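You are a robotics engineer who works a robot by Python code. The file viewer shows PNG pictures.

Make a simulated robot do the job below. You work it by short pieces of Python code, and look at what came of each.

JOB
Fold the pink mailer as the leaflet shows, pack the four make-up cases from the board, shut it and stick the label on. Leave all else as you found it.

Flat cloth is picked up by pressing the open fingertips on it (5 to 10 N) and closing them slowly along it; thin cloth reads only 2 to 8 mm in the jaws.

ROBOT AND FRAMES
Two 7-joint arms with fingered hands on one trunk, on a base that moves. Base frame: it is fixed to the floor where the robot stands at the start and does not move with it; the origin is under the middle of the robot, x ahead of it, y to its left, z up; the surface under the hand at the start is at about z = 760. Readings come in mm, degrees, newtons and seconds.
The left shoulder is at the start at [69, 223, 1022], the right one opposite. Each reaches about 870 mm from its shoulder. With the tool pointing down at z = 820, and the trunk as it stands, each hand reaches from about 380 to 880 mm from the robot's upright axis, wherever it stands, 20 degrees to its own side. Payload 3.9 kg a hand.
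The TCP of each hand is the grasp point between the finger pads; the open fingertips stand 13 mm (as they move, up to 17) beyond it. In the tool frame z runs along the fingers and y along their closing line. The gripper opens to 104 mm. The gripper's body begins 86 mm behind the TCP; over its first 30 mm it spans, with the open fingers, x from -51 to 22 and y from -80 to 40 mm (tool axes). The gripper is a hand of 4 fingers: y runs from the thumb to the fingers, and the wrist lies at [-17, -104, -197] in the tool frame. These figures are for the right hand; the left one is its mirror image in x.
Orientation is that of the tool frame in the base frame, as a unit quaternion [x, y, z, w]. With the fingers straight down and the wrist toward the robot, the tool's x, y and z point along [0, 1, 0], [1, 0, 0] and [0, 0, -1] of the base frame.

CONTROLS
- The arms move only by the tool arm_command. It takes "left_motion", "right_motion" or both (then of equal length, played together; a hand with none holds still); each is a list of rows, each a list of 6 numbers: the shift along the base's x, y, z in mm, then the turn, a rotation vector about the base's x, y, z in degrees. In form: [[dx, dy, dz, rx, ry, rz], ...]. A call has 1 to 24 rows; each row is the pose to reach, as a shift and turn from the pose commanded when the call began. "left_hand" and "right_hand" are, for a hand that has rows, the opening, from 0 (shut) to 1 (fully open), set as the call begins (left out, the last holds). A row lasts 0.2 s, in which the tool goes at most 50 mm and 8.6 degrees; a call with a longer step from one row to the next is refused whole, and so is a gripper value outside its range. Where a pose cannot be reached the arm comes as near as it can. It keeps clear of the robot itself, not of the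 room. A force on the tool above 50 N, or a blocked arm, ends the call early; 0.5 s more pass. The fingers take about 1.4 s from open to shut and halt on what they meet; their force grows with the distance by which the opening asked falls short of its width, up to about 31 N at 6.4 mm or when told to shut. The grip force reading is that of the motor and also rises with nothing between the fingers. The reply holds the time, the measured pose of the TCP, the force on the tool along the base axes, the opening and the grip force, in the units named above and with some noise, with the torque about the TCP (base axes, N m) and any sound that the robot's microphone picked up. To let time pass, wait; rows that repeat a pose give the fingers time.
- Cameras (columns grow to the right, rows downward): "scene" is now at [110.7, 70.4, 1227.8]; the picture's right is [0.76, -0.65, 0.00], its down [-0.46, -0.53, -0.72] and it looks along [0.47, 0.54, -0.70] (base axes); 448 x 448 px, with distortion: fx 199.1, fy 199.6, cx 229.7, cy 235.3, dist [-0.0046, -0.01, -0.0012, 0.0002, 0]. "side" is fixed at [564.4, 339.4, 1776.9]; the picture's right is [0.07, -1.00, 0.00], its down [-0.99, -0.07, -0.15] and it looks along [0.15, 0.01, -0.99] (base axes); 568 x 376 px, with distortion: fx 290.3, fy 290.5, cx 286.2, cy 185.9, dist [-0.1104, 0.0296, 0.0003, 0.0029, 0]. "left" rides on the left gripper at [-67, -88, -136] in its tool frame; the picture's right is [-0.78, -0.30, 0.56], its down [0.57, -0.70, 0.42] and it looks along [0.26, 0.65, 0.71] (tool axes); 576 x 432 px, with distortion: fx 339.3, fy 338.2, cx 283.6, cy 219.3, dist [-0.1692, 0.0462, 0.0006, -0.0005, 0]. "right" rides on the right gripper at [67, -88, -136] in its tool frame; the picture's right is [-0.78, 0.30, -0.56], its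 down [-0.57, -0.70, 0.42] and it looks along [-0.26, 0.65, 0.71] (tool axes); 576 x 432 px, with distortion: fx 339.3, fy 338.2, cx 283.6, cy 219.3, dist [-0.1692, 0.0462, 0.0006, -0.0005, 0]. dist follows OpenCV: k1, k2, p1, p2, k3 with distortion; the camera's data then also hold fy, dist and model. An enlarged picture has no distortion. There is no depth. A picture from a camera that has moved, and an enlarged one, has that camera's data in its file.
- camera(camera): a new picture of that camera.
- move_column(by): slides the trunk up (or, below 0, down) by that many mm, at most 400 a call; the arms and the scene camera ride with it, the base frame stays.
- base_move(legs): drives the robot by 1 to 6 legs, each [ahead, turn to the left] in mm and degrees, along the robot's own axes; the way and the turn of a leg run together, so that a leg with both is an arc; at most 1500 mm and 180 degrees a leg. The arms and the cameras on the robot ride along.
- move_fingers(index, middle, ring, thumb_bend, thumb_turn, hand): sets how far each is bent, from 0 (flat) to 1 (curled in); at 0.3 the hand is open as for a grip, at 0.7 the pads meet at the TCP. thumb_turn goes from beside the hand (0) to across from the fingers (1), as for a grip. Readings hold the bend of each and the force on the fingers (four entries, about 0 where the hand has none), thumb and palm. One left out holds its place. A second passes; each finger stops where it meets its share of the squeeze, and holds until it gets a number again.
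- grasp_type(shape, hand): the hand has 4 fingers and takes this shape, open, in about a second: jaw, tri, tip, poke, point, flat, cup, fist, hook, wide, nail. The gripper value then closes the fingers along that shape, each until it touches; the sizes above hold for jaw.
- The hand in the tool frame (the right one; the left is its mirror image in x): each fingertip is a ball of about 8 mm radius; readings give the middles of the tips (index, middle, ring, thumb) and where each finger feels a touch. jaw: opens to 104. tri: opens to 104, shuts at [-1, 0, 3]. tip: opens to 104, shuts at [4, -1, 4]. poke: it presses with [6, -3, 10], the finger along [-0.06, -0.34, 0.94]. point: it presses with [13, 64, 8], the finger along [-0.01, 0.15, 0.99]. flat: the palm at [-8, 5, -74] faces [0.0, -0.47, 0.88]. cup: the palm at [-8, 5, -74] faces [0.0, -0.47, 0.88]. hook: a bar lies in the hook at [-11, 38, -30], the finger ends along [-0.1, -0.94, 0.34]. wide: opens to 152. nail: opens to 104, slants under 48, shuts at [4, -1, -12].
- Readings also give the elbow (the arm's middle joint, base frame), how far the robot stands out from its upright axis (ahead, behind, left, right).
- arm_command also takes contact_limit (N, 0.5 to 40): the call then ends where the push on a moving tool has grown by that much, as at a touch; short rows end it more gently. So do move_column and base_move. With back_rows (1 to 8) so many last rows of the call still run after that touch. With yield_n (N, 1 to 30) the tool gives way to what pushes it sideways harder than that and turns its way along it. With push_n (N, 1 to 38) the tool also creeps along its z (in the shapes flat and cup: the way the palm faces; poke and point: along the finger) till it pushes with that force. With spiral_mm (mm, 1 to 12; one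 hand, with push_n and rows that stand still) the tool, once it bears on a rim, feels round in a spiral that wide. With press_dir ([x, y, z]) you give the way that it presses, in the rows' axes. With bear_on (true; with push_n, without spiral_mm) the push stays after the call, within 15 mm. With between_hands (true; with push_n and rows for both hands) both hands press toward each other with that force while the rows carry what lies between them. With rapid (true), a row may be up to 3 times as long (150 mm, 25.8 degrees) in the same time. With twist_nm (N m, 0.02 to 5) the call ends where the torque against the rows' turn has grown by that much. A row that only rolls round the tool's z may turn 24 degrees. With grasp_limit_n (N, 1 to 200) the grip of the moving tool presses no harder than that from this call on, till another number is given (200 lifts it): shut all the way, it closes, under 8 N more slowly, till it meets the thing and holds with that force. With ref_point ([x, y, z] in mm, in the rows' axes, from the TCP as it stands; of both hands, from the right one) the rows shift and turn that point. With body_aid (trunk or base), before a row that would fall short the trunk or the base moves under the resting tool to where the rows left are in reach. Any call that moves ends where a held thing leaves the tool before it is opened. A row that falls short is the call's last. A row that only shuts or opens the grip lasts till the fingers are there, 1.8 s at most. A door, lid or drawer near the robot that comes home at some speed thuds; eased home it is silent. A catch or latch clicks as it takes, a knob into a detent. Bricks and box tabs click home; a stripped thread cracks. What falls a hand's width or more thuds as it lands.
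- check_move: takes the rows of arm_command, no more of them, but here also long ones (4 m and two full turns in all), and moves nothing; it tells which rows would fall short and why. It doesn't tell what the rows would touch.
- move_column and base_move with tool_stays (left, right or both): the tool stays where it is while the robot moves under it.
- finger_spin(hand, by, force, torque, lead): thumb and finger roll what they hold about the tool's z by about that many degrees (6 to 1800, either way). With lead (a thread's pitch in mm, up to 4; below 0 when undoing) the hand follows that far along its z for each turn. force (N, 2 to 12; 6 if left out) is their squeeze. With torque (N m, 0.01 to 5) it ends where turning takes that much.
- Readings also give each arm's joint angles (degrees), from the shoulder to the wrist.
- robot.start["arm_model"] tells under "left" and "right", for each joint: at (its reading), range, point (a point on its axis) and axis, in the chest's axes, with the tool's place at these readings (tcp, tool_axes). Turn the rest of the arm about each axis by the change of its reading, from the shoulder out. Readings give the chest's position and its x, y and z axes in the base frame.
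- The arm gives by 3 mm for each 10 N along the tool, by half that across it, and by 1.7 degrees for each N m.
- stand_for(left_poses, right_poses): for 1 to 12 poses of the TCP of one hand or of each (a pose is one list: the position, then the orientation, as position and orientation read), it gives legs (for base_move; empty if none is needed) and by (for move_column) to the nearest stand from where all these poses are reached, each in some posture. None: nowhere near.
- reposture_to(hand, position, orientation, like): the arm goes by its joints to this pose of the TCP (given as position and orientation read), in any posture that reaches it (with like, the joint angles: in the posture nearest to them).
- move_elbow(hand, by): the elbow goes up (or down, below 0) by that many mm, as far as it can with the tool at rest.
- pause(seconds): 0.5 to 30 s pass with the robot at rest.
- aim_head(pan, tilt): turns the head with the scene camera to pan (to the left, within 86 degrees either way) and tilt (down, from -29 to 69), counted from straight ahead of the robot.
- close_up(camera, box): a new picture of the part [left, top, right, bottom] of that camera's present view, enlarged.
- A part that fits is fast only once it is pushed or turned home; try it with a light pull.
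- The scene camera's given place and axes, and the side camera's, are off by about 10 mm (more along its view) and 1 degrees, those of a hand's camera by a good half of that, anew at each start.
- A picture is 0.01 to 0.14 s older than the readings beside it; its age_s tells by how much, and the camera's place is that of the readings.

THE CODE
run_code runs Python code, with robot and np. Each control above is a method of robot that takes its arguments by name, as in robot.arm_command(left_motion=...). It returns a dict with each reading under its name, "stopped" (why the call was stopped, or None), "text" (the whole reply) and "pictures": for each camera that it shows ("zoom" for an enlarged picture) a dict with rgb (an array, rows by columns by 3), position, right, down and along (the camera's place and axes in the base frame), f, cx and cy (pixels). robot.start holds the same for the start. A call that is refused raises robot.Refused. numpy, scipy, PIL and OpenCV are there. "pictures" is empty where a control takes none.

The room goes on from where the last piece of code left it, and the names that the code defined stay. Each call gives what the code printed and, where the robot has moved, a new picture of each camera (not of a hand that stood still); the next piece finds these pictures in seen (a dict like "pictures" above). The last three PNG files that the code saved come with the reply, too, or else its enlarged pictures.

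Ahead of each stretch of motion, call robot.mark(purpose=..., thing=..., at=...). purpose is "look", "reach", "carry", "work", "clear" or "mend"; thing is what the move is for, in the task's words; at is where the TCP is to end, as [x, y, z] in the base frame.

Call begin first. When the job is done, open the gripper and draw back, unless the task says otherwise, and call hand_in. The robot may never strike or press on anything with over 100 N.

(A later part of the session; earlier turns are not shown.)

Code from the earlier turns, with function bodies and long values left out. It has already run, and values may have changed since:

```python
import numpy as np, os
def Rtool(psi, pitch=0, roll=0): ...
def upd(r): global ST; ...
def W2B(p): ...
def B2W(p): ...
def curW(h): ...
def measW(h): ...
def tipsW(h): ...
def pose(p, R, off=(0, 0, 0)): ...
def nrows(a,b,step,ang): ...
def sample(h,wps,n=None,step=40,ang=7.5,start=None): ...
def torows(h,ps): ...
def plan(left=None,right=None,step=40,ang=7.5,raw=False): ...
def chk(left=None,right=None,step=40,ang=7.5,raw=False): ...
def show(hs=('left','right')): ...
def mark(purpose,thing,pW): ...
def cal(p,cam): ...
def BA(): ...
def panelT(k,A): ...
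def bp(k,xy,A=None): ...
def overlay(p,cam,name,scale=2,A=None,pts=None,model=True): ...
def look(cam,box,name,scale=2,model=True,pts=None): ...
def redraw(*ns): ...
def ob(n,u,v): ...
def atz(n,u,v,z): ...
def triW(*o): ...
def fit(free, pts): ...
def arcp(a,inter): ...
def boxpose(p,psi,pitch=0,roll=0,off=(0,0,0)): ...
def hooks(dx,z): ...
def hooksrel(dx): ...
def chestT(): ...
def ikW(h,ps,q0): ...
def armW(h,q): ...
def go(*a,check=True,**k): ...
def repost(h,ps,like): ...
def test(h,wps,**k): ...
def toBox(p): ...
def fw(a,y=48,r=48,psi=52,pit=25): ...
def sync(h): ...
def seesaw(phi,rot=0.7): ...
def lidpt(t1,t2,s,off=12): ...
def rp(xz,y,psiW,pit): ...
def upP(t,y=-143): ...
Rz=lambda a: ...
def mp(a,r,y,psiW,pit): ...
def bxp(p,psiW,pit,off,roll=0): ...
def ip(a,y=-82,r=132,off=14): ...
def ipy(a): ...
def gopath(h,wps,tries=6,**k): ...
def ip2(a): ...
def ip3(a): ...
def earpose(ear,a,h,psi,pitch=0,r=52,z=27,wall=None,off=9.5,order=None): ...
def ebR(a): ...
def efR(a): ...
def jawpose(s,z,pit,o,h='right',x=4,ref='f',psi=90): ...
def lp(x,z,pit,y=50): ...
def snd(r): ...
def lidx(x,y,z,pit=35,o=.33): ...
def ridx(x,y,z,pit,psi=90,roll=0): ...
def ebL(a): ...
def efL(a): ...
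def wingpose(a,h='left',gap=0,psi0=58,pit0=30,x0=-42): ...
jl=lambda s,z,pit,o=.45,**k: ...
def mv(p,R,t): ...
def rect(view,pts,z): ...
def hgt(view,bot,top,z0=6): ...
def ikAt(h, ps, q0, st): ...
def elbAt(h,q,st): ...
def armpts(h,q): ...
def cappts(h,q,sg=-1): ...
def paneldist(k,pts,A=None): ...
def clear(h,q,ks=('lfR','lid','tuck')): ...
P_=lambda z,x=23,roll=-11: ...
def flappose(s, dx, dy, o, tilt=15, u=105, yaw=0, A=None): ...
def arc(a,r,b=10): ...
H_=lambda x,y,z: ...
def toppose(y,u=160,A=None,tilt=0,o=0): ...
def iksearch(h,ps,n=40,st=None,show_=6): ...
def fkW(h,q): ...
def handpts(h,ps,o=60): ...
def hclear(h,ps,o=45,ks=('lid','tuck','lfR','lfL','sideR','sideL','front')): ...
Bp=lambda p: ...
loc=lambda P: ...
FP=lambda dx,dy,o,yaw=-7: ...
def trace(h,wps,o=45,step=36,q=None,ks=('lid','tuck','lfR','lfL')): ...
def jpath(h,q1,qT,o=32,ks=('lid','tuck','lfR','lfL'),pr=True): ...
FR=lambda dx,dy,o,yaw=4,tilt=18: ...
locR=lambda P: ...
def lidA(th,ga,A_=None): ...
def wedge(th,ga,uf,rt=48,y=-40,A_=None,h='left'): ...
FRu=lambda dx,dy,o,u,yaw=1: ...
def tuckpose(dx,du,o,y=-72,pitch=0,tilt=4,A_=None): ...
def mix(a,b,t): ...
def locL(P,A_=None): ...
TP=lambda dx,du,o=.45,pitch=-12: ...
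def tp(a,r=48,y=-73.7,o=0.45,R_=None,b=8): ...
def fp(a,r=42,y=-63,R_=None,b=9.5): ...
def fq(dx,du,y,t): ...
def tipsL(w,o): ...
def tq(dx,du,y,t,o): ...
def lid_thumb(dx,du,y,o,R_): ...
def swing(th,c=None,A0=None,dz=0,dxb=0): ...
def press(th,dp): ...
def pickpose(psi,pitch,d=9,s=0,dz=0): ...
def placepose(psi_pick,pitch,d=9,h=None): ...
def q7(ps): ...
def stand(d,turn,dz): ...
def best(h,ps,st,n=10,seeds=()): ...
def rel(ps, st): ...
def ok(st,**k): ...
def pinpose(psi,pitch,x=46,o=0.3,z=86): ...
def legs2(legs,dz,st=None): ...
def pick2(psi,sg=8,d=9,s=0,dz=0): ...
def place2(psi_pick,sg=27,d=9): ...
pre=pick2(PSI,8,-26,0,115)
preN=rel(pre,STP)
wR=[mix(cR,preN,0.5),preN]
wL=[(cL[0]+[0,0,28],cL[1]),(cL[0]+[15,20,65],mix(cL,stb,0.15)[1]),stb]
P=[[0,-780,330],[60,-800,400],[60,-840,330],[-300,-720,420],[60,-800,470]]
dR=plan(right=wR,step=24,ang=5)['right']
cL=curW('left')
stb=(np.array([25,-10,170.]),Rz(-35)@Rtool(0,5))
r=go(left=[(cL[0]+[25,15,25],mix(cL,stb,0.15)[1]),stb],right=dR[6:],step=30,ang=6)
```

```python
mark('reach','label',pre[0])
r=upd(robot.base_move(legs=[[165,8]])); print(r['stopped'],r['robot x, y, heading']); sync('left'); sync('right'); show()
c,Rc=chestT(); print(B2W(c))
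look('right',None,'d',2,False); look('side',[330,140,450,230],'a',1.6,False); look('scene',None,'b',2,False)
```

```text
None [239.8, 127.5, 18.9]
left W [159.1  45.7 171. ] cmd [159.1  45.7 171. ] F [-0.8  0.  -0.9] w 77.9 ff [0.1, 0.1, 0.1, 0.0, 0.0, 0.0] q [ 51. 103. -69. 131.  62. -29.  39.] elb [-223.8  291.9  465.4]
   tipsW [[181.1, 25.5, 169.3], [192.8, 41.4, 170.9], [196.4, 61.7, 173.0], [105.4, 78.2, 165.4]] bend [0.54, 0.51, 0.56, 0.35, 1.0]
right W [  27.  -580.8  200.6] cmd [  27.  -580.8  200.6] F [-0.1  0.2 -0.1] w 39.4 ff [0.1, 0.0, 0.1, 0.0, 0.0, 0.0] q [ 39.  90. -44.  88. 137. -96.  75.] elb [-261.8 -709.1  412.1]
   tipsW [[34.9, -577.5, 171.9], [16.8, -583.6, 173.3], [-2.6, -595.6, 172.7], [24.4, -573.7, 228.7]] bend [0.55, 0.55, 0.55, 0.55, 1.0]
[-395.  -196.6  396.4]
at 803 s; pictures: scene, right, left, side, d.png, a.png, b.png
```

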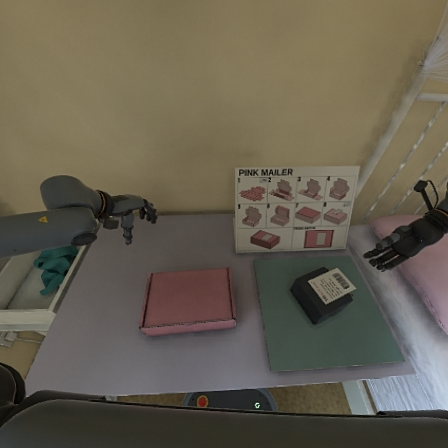

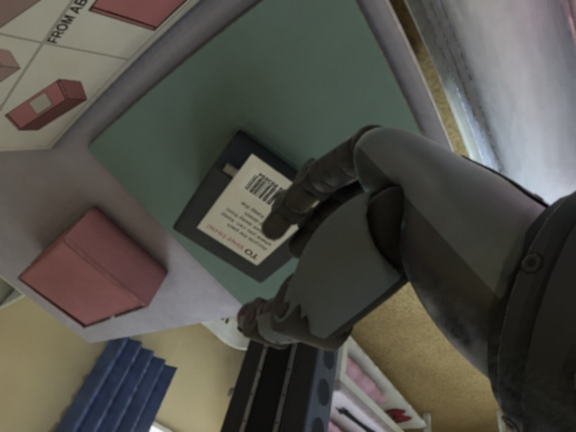

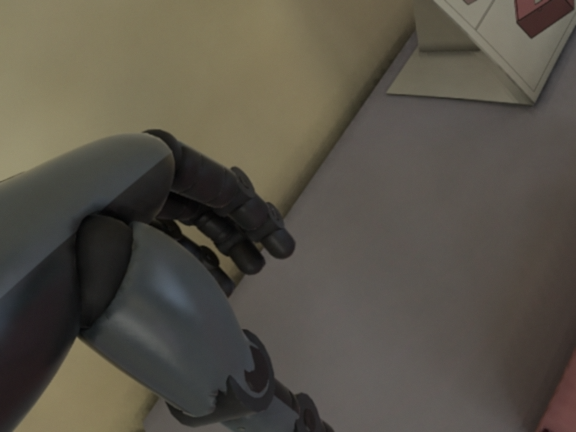

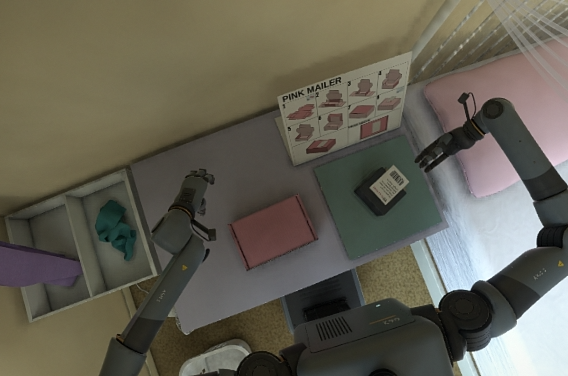

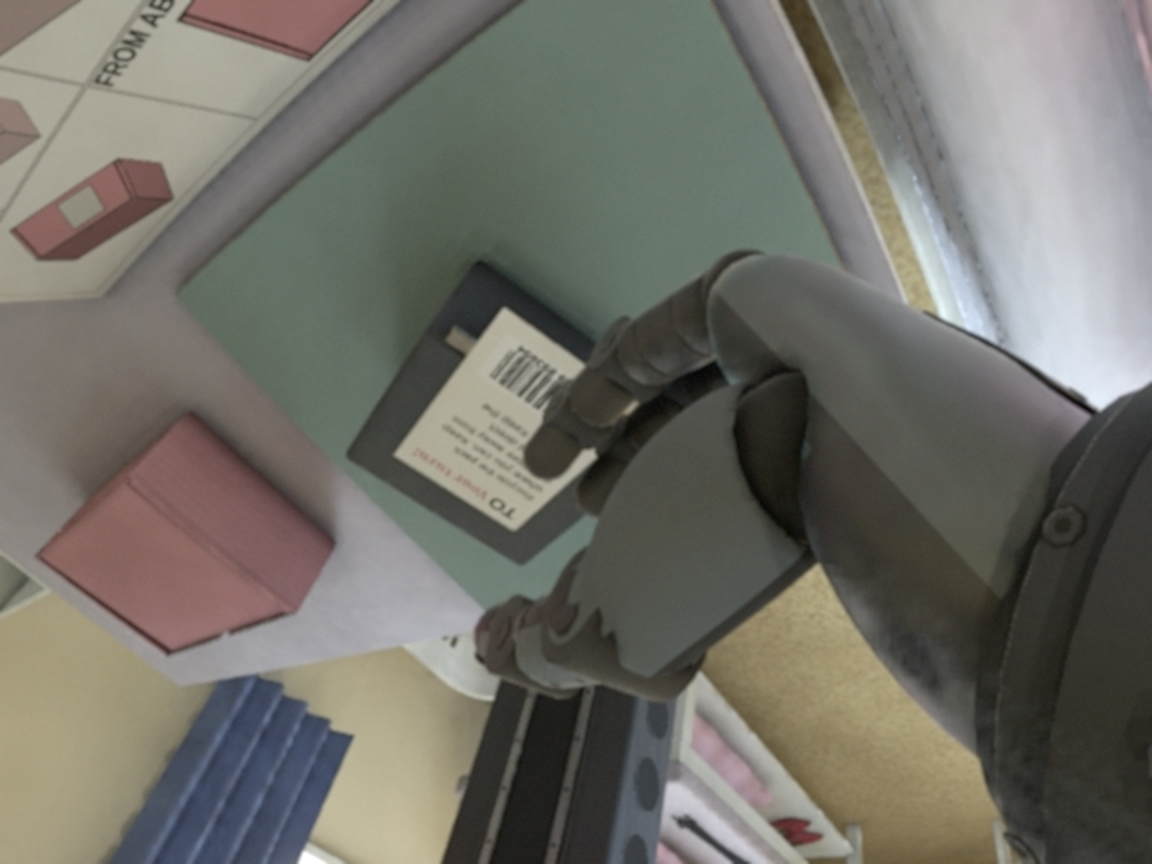

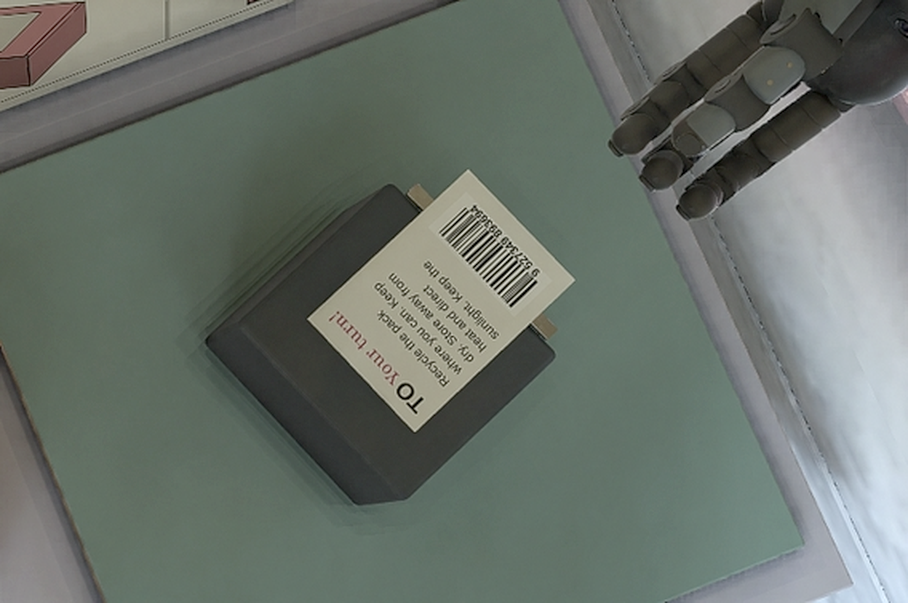

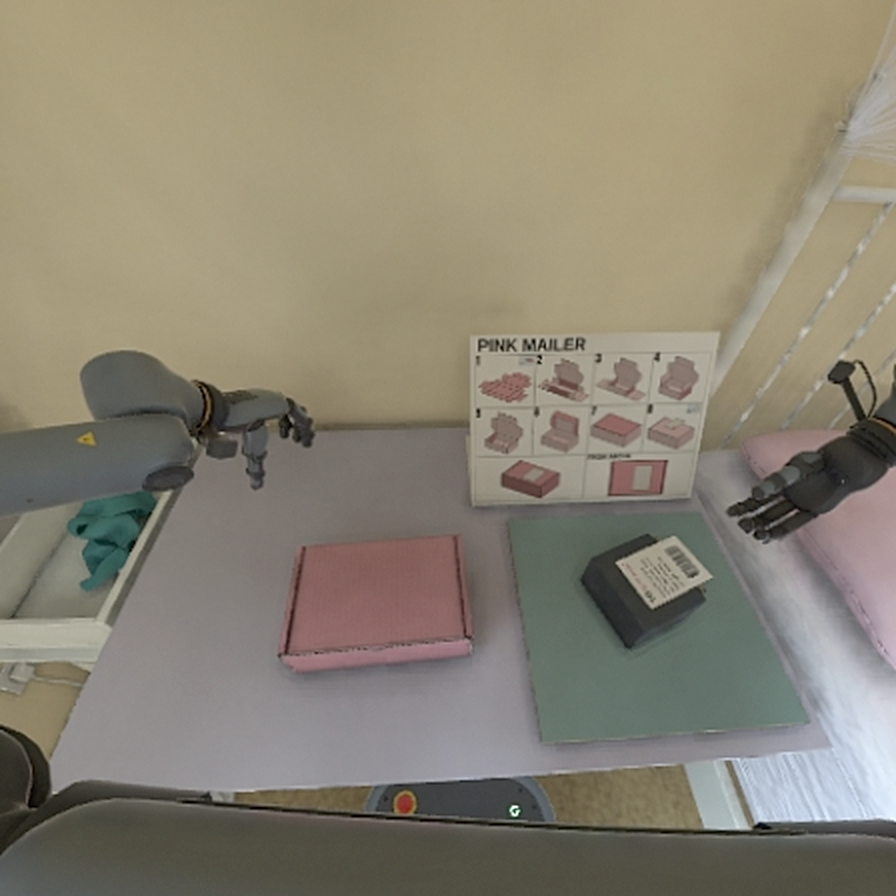

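```python
look('scene',[295,255,370,330],'b',2,False); look('right',[170,120,330,280],'d',2,False)
```

```text
at 803 s; pictures: b.png, d.png
```

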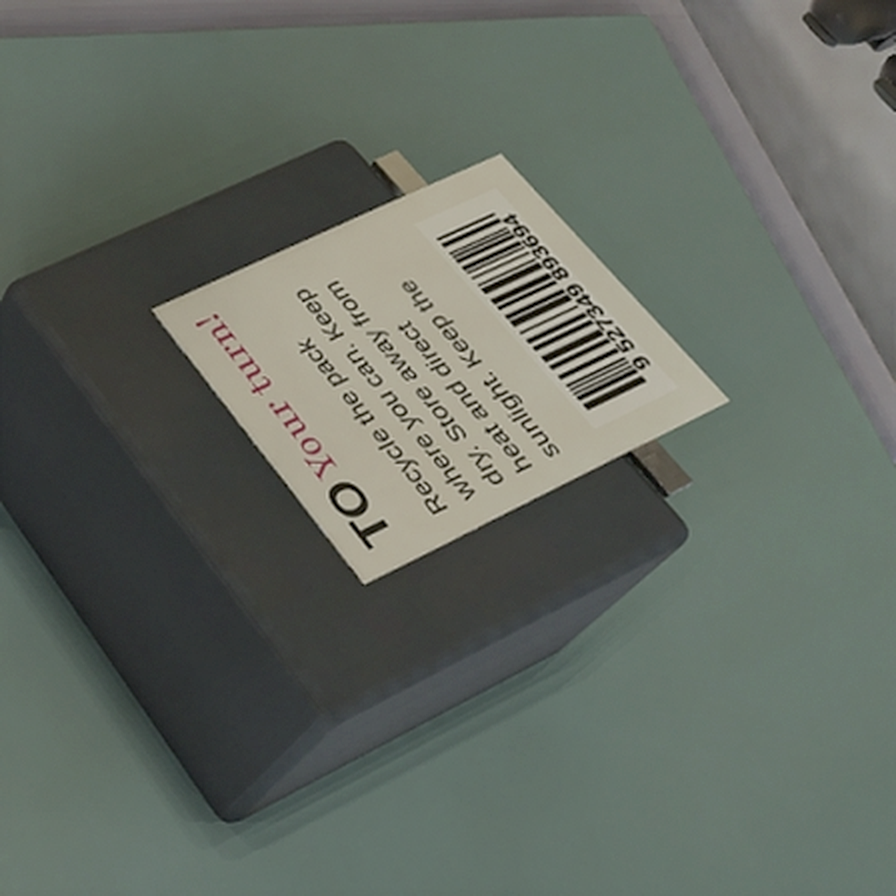

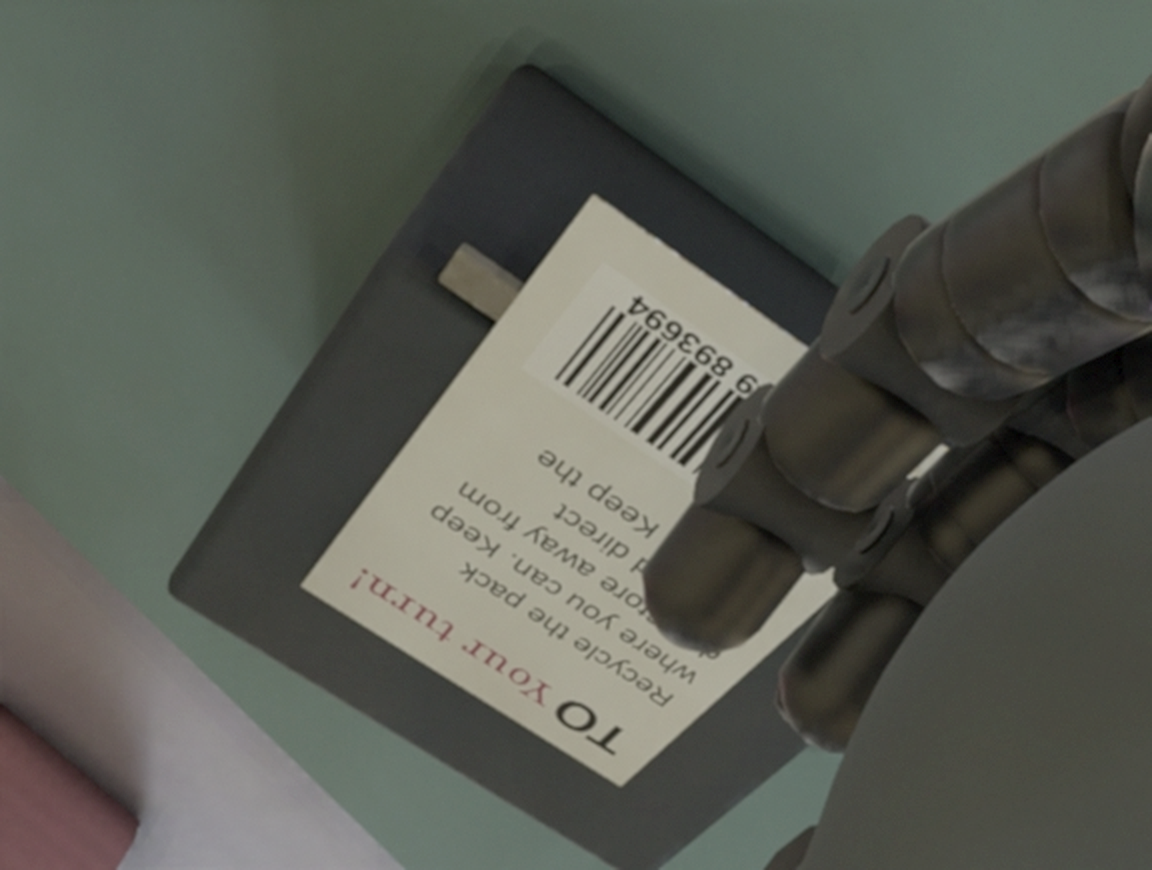

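```python
Lc=[triW(('a',469,170),('b',500,154),('d',595,194)),triW(('a',575,280),('b',729,403)),triW(('a',417,432),('b',365,585),('d',622,787)),triW(('a',308,319),('b',152,310),('d',302,585))]
for x in Lc: print(x)
print('bar',triW(('a',418,184),('b',397,150),('d',466,243)),triW(('a',557,327),('b',692,484)),triW(('a',407,194),('b',374,161),('d',439,278)))
print('pair bd',triW(('b',500,154),('d',595,194)),triW(('b',365,585),('d',622,787)),triW(('b',152,310),('d',302,585)))
P=np.array([x[0] for x in Lc]); print([np.linalg.norm(P[i]-P[(i+1)%4]).round(1) for i in range(4)], np.degrees(np.arctan2(*((P[2]+P[3]-P[0]-P[1])[[1,0]]))))
```

```text
(array([  54.4, -540.8,   82.5]), array([0.3, 0.6, 0.7]))
(array([ -15.2, -570.4,   80.4]), array([0., 0.]))
(array([ -59.2, -464.4,   84.4]), array([0.5, 0.6, 0.4]))
(array([  11.2, -435.3,   83.9]), array([0.2, 0.3, 0.4]))
bar (array([  56.5, -514.5,   81.4]), array([0.2, 0.7, 0.9])) (array([ -34.2, -553.9,   77.7]), array([0.1, 0.1])) (array([  53.4, -506.8,   82.3]), array([0.3, 0.3, 0.6]))
pair bd (array([  54.2, -540.7,   82.5]), array([0.7, 0.7])) (array([ -59.4, -464. ,   84.2]), array([0.4, 0.4])) (array([  11.1, -435.3,   83.9]), array([0.4, 0.4]))
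[np.float64(75.6), np.float64(114.8), np.float64(76.2), np.float64(113.9)] 112.37571588254737
at 803 s; pictures: none, as the robot has not moved
```

```python
LABF=np.array([19.6,-555.6,82.3]); LAZ=112.4; PSI=110
wps=[pick2(PSI,8,-27,0,60),pick2(PSI,8,-24,0,12),pick2(PSI,8,-14,0,0)]
mark('reach','label',pick2(PSI,8,11)[0])
r=go(right=wps,step=22); print(r['stopped'])
look('right',None,'d',2,False,[x[0] for x in Lc]); look('side',[350,140,470,230],'a',1.6,False); look('scene',[300,235,400,335],'b',2,False)
```

```text
right W [  28.  -569.4   83.2] cmd [  26.9 -571.    82.7] F [0.1 0.5 0.3] w 39.4 ff [0.0, 0.1, 0.0, 0.1, 0.0, 0.0] q [ 33.  78. -48.  82. 128. -88.  68.] elb [-248.8 -699.5  353.7]
   tipsW [[35.8, -565.9, 54.5], [17.8, -572.2, 55.9], [-1.6, -584.3, 55.3], [25.4, -562.4, 111.3]] bend [0.55, 0.55, 0.55, 0.55, 1.0]
None
at 805 s; pictures: scene, right, side, d.png, a.png, b.png
```

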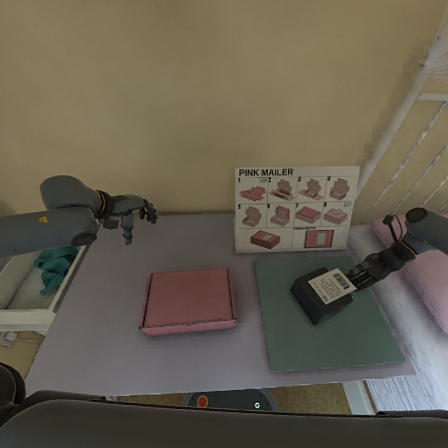

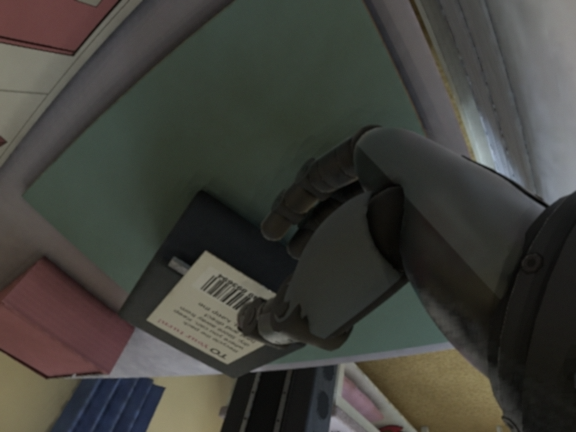

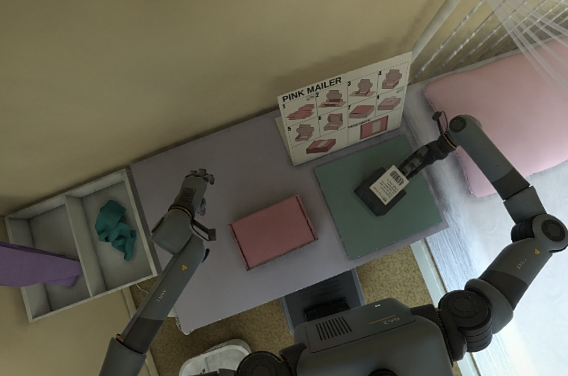

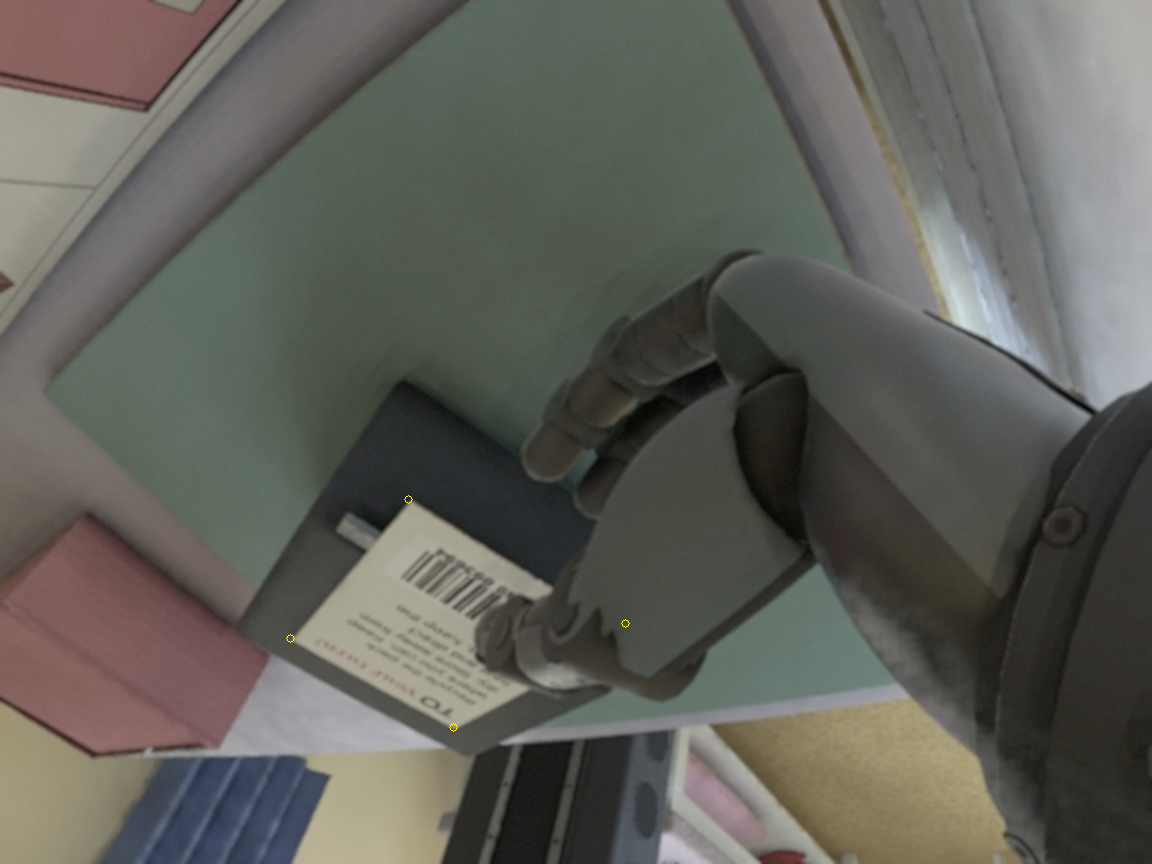

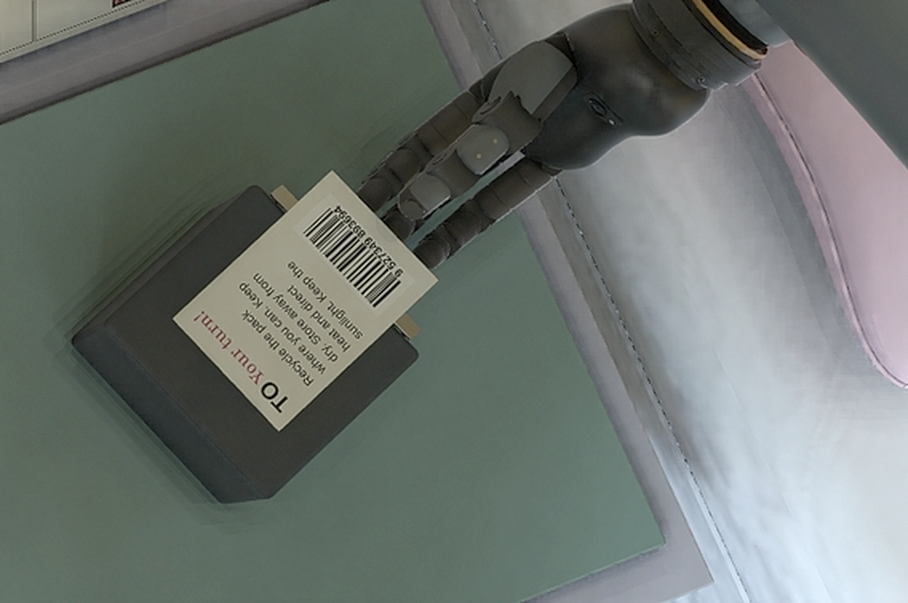

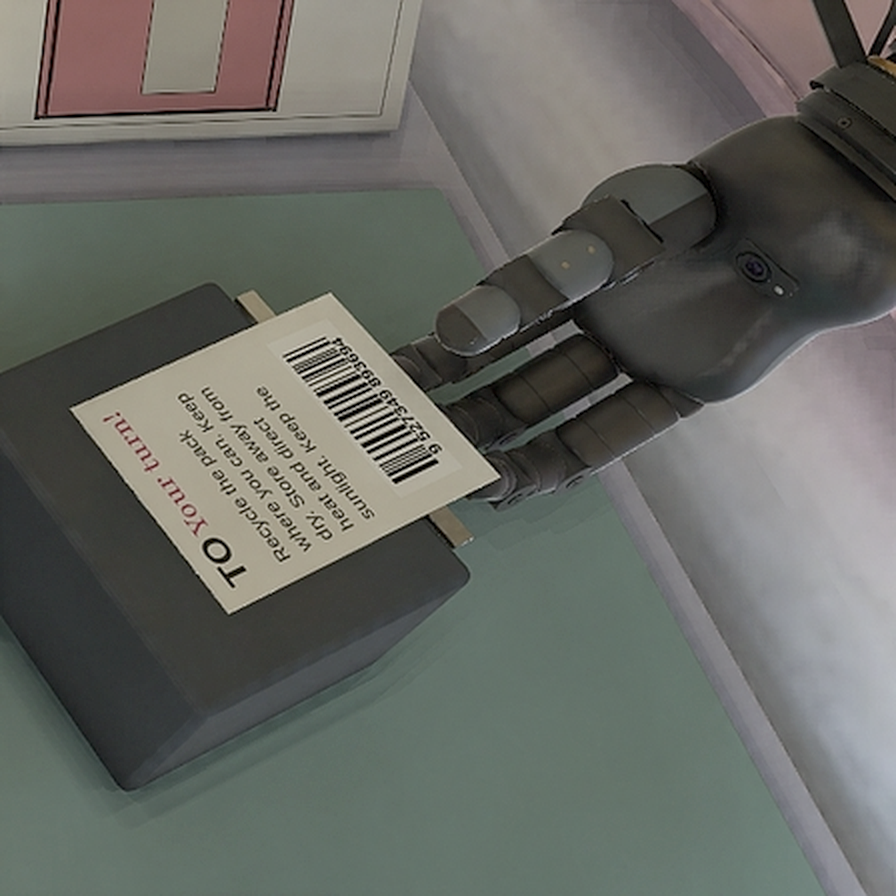

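```python
sync('right')
wps=[pick2(PSI,8,d,0,0) for d in (-6,2,8,11)]
mark('reach','label',wps[-1][0])
r=go(right=wps,raw=True,contact_limit=4,right_hand=0.14,grasp_limit_n=10); print(r['stopped'])
u=Rz(LAZ)@np.array([1,0,0.]); v=Rz(LAZ)@np.array([0,1,0.])
def labc(P): P=np.array(P)-LABF; return np.c_[P@u,P@v,P[:,2]].round(1)
print(labc(tipsW('right')))
look('right',[130,150,400,400],'d',2,False); look('scene',[300,235,400,335],'b',2,False)
```

```text
right W [  17.6 -550.    84.1] cmd [  17.4 -547.9   82.7] F [0.1 0.6 0.3] w 20.6 ff [0.0, 0.0, 0.0, 0.0, 0.0, 0.1] q [ 32.  80. -48.  88. 128. -85.  70.] elb [-252.5 -706.4  359.1]
   tipsW [[25.0, -545.9, 63.8], [6.6, -552.7, 65.3], [-11.5, -562.5, 66.6], [15.8, -544.4, 102.1]] bend [0.61, 0.61, 0.62, 0.61, 1.0]
None
[[  6.9  -8.6 -18.5]
 [  7.6  11.  -17. ]
 [  5.4  31.3 -15.7]
 [ 11.8  -0.7  19.8]]
at 806 s; pictures: scene, right, side, d.png, b.png
```

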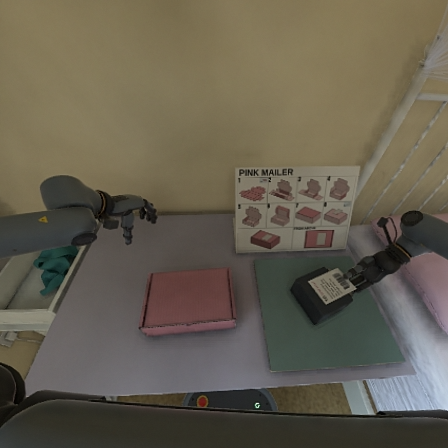

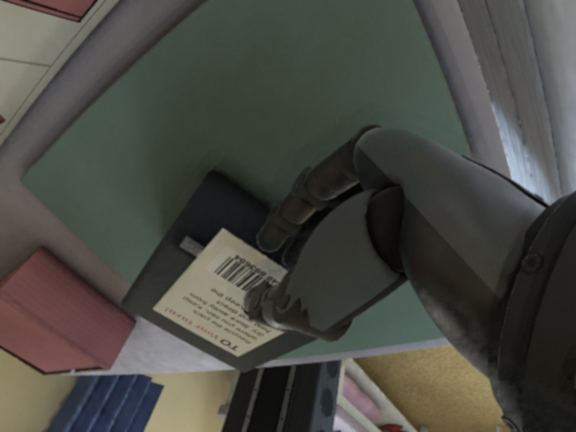

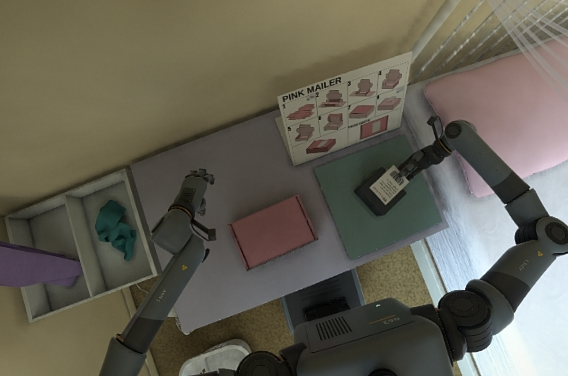

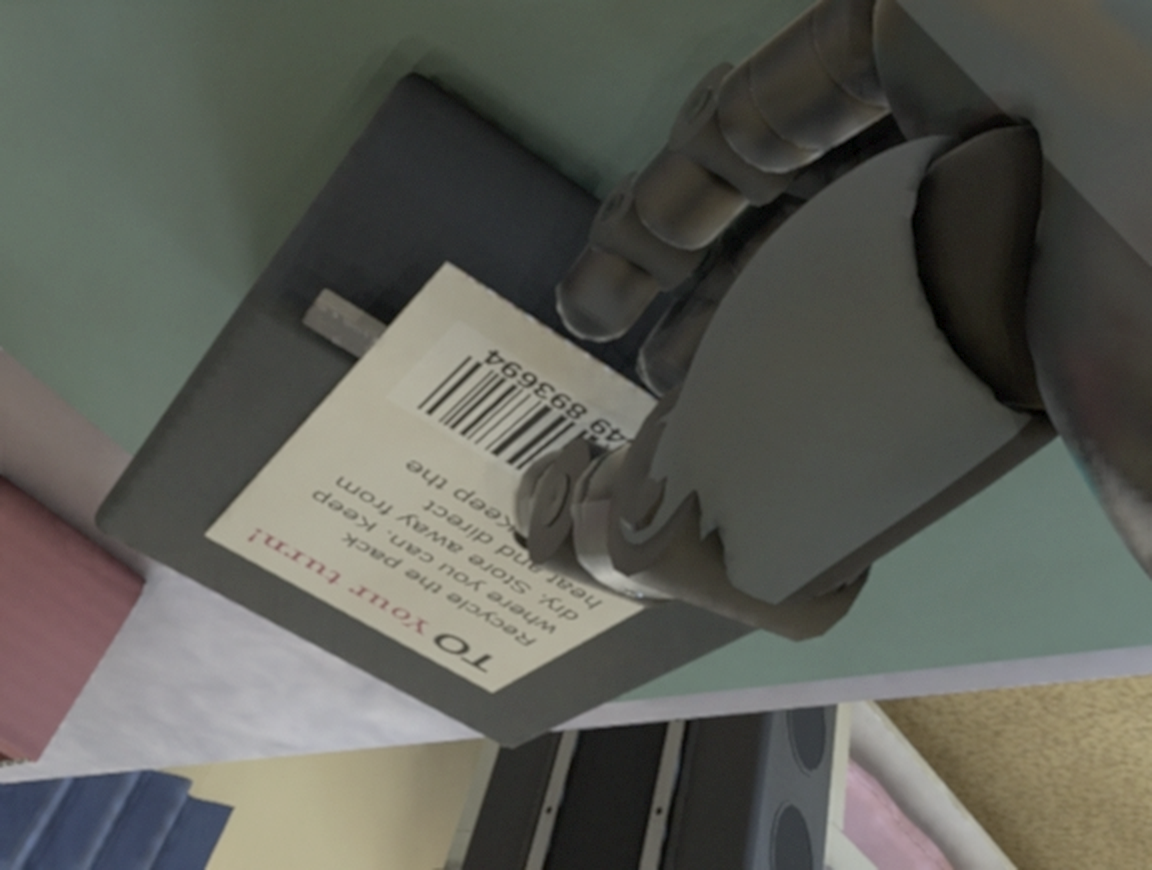

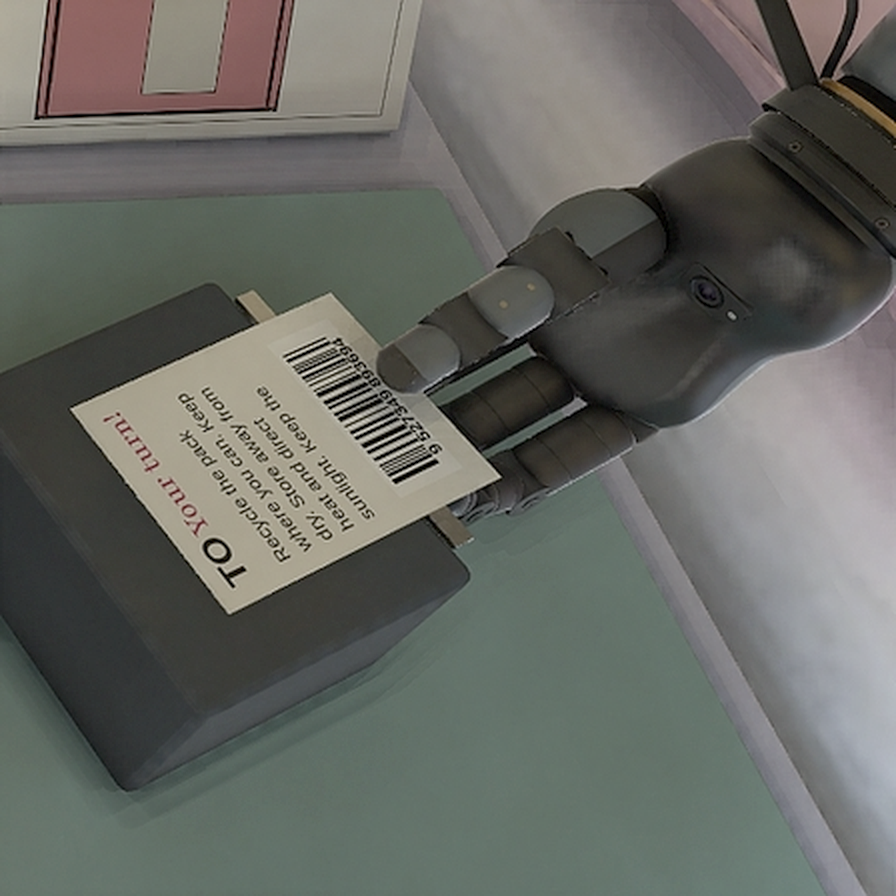

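```python
c=curW('right')
r=go(right=[(c[0]+u*2.5+[0,0,-1],c[1])],raw=True,quiet=True)
mark('reach','label',c[0])
r=upd(robot.move_fingers(hand='right',index=0.76,middle=0.76,ring=0.65,thumb_bend=0.76)); print(r['stopped']); show(['right']); print(r['right_fingertips'],r.get('right_touch'))
print(labc(tipsW('right')))
look('right',[130,150,400,400],'d',2,False); look('scene',[300,235,400,335],'b',2,False)
```

```text
None
right W [  16.9 -546.2   83.1] cmd [  16.4 -546.8   80.6] F [-0.4  0.3  3.4] w 0.1 ff [3.4, 3.0, 0.1, 0.1, 9.5, 0.0] q [ 32.  80. -48.  88. 129. -85.  70.] elb [-254.4 -701.4  361.6]
   tipsW [[24.0, -545.3, 78.5], [8.1, -552.9, 78.5], [-11.2, -558.6, 68.8], [17.9, -543.1, 90.9]] bend [0.72, 0.72, 0.65, 0.69, 1.0]
[[7.0, 4.8, -1.0], [-10.5, 5.0, -2.5], [-30.6, 14.5, 0.2], [2.0, -8.1, 1.5]] [[6.4, -1.0, -1.2], [-12.5, -1.0, -2.3], None, [1.7, -1.3, 2.5]]
[[  7.8  -8.   -3.8]
 [  6.9   9.5  -3.8]
 [  9.   29.6 -13.5]
 [ 12.2  -3.2   8.6]]
at 808 s; pictures: scene, right, side, d.png, b.png
```

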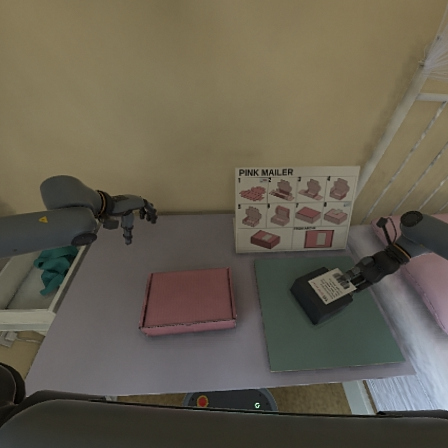

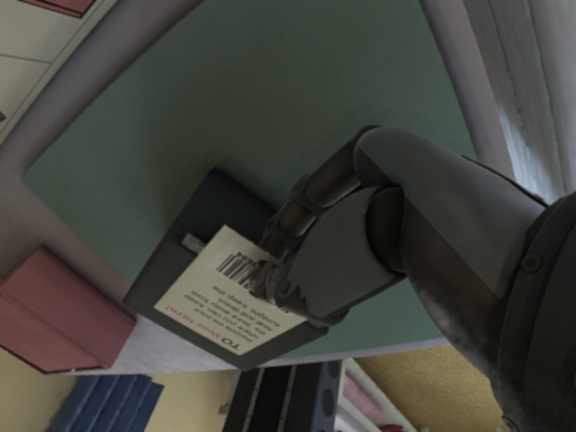

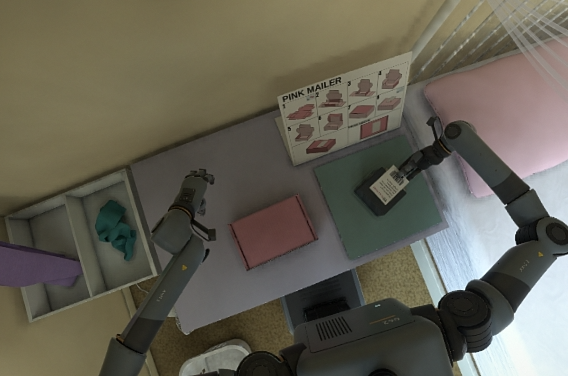

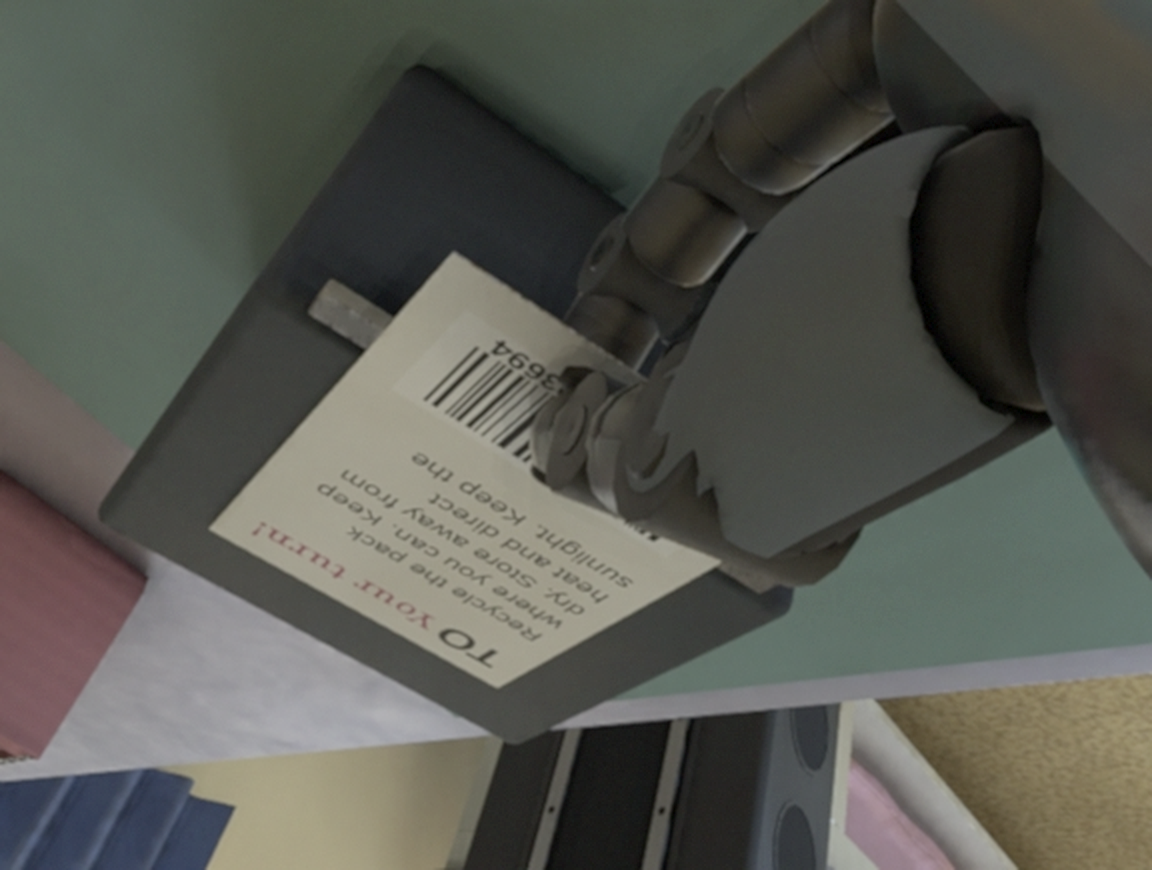

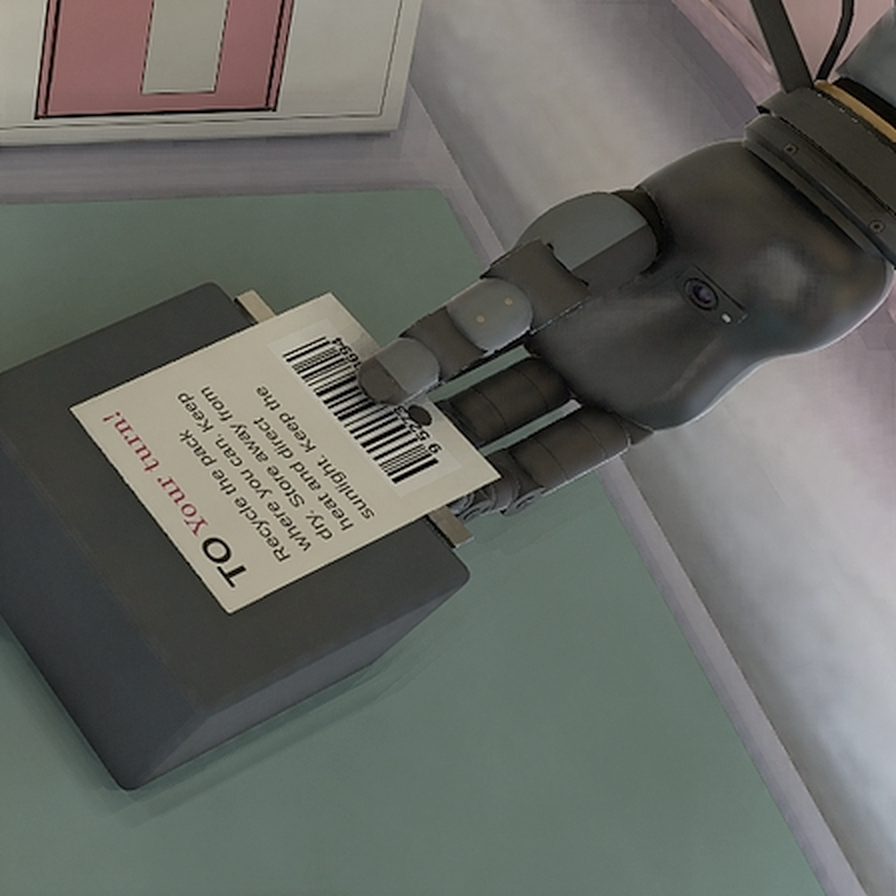

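```python
c=curW('right')
wps=[(c[0]-u*a+[0,0,b],c[1]) for a,b in((1,2),(3,3.5),(6,5),(10,7),(15,10))]
mark('work','label',wps[-1][0])
r=go(right=wps,raw=True,contact_limit=8); print(r['stopped'],r['right_fingertips'],r.get('right_touch'))
look('right',[130,150,400,400],'d',2,False); look('scene',[300,235,400,335],'b',2,False)
```

```text
>> ['right_touch: [[8.5, -1.6, 0.9], [-10.1, -2.0, -0.2], -, [0.2, -1.9, 0.9]]']
right W [  23.4 -561.4   92.9] cmd [  22.1 -560.7   90.6] F [ 0.1  1.  -0.4] w 0.1 ff [4.4, 2.8, 0.0, 0.0, 7.3, 0.1] q [ 33.  80. -47.  85. 129. -88.  69.] elb [-252.2 -700.4  362.6]
   tipsW [[30.7, -559.7, 87.8], [14.6, -568.6, 90.1], [-4.7, -573.8, 78.6], [24.4, -558.3, 100.7]] bend [0.72, 0.73, 0.65, 0.69, 1.0]
None [[7.4, 5.1, -0.2], [-10.8, 3.3, -3.2], [-30.6, 14.5, 0.2], [2.0, -8.1, 1.5]] [[8.5, -1.6, 0.9], [-10.1, -2.0, -0.2], None, [0.2, -1.9, 0.9]]
at 810 s; pictures: scene, right, side, d.png, b.png
```

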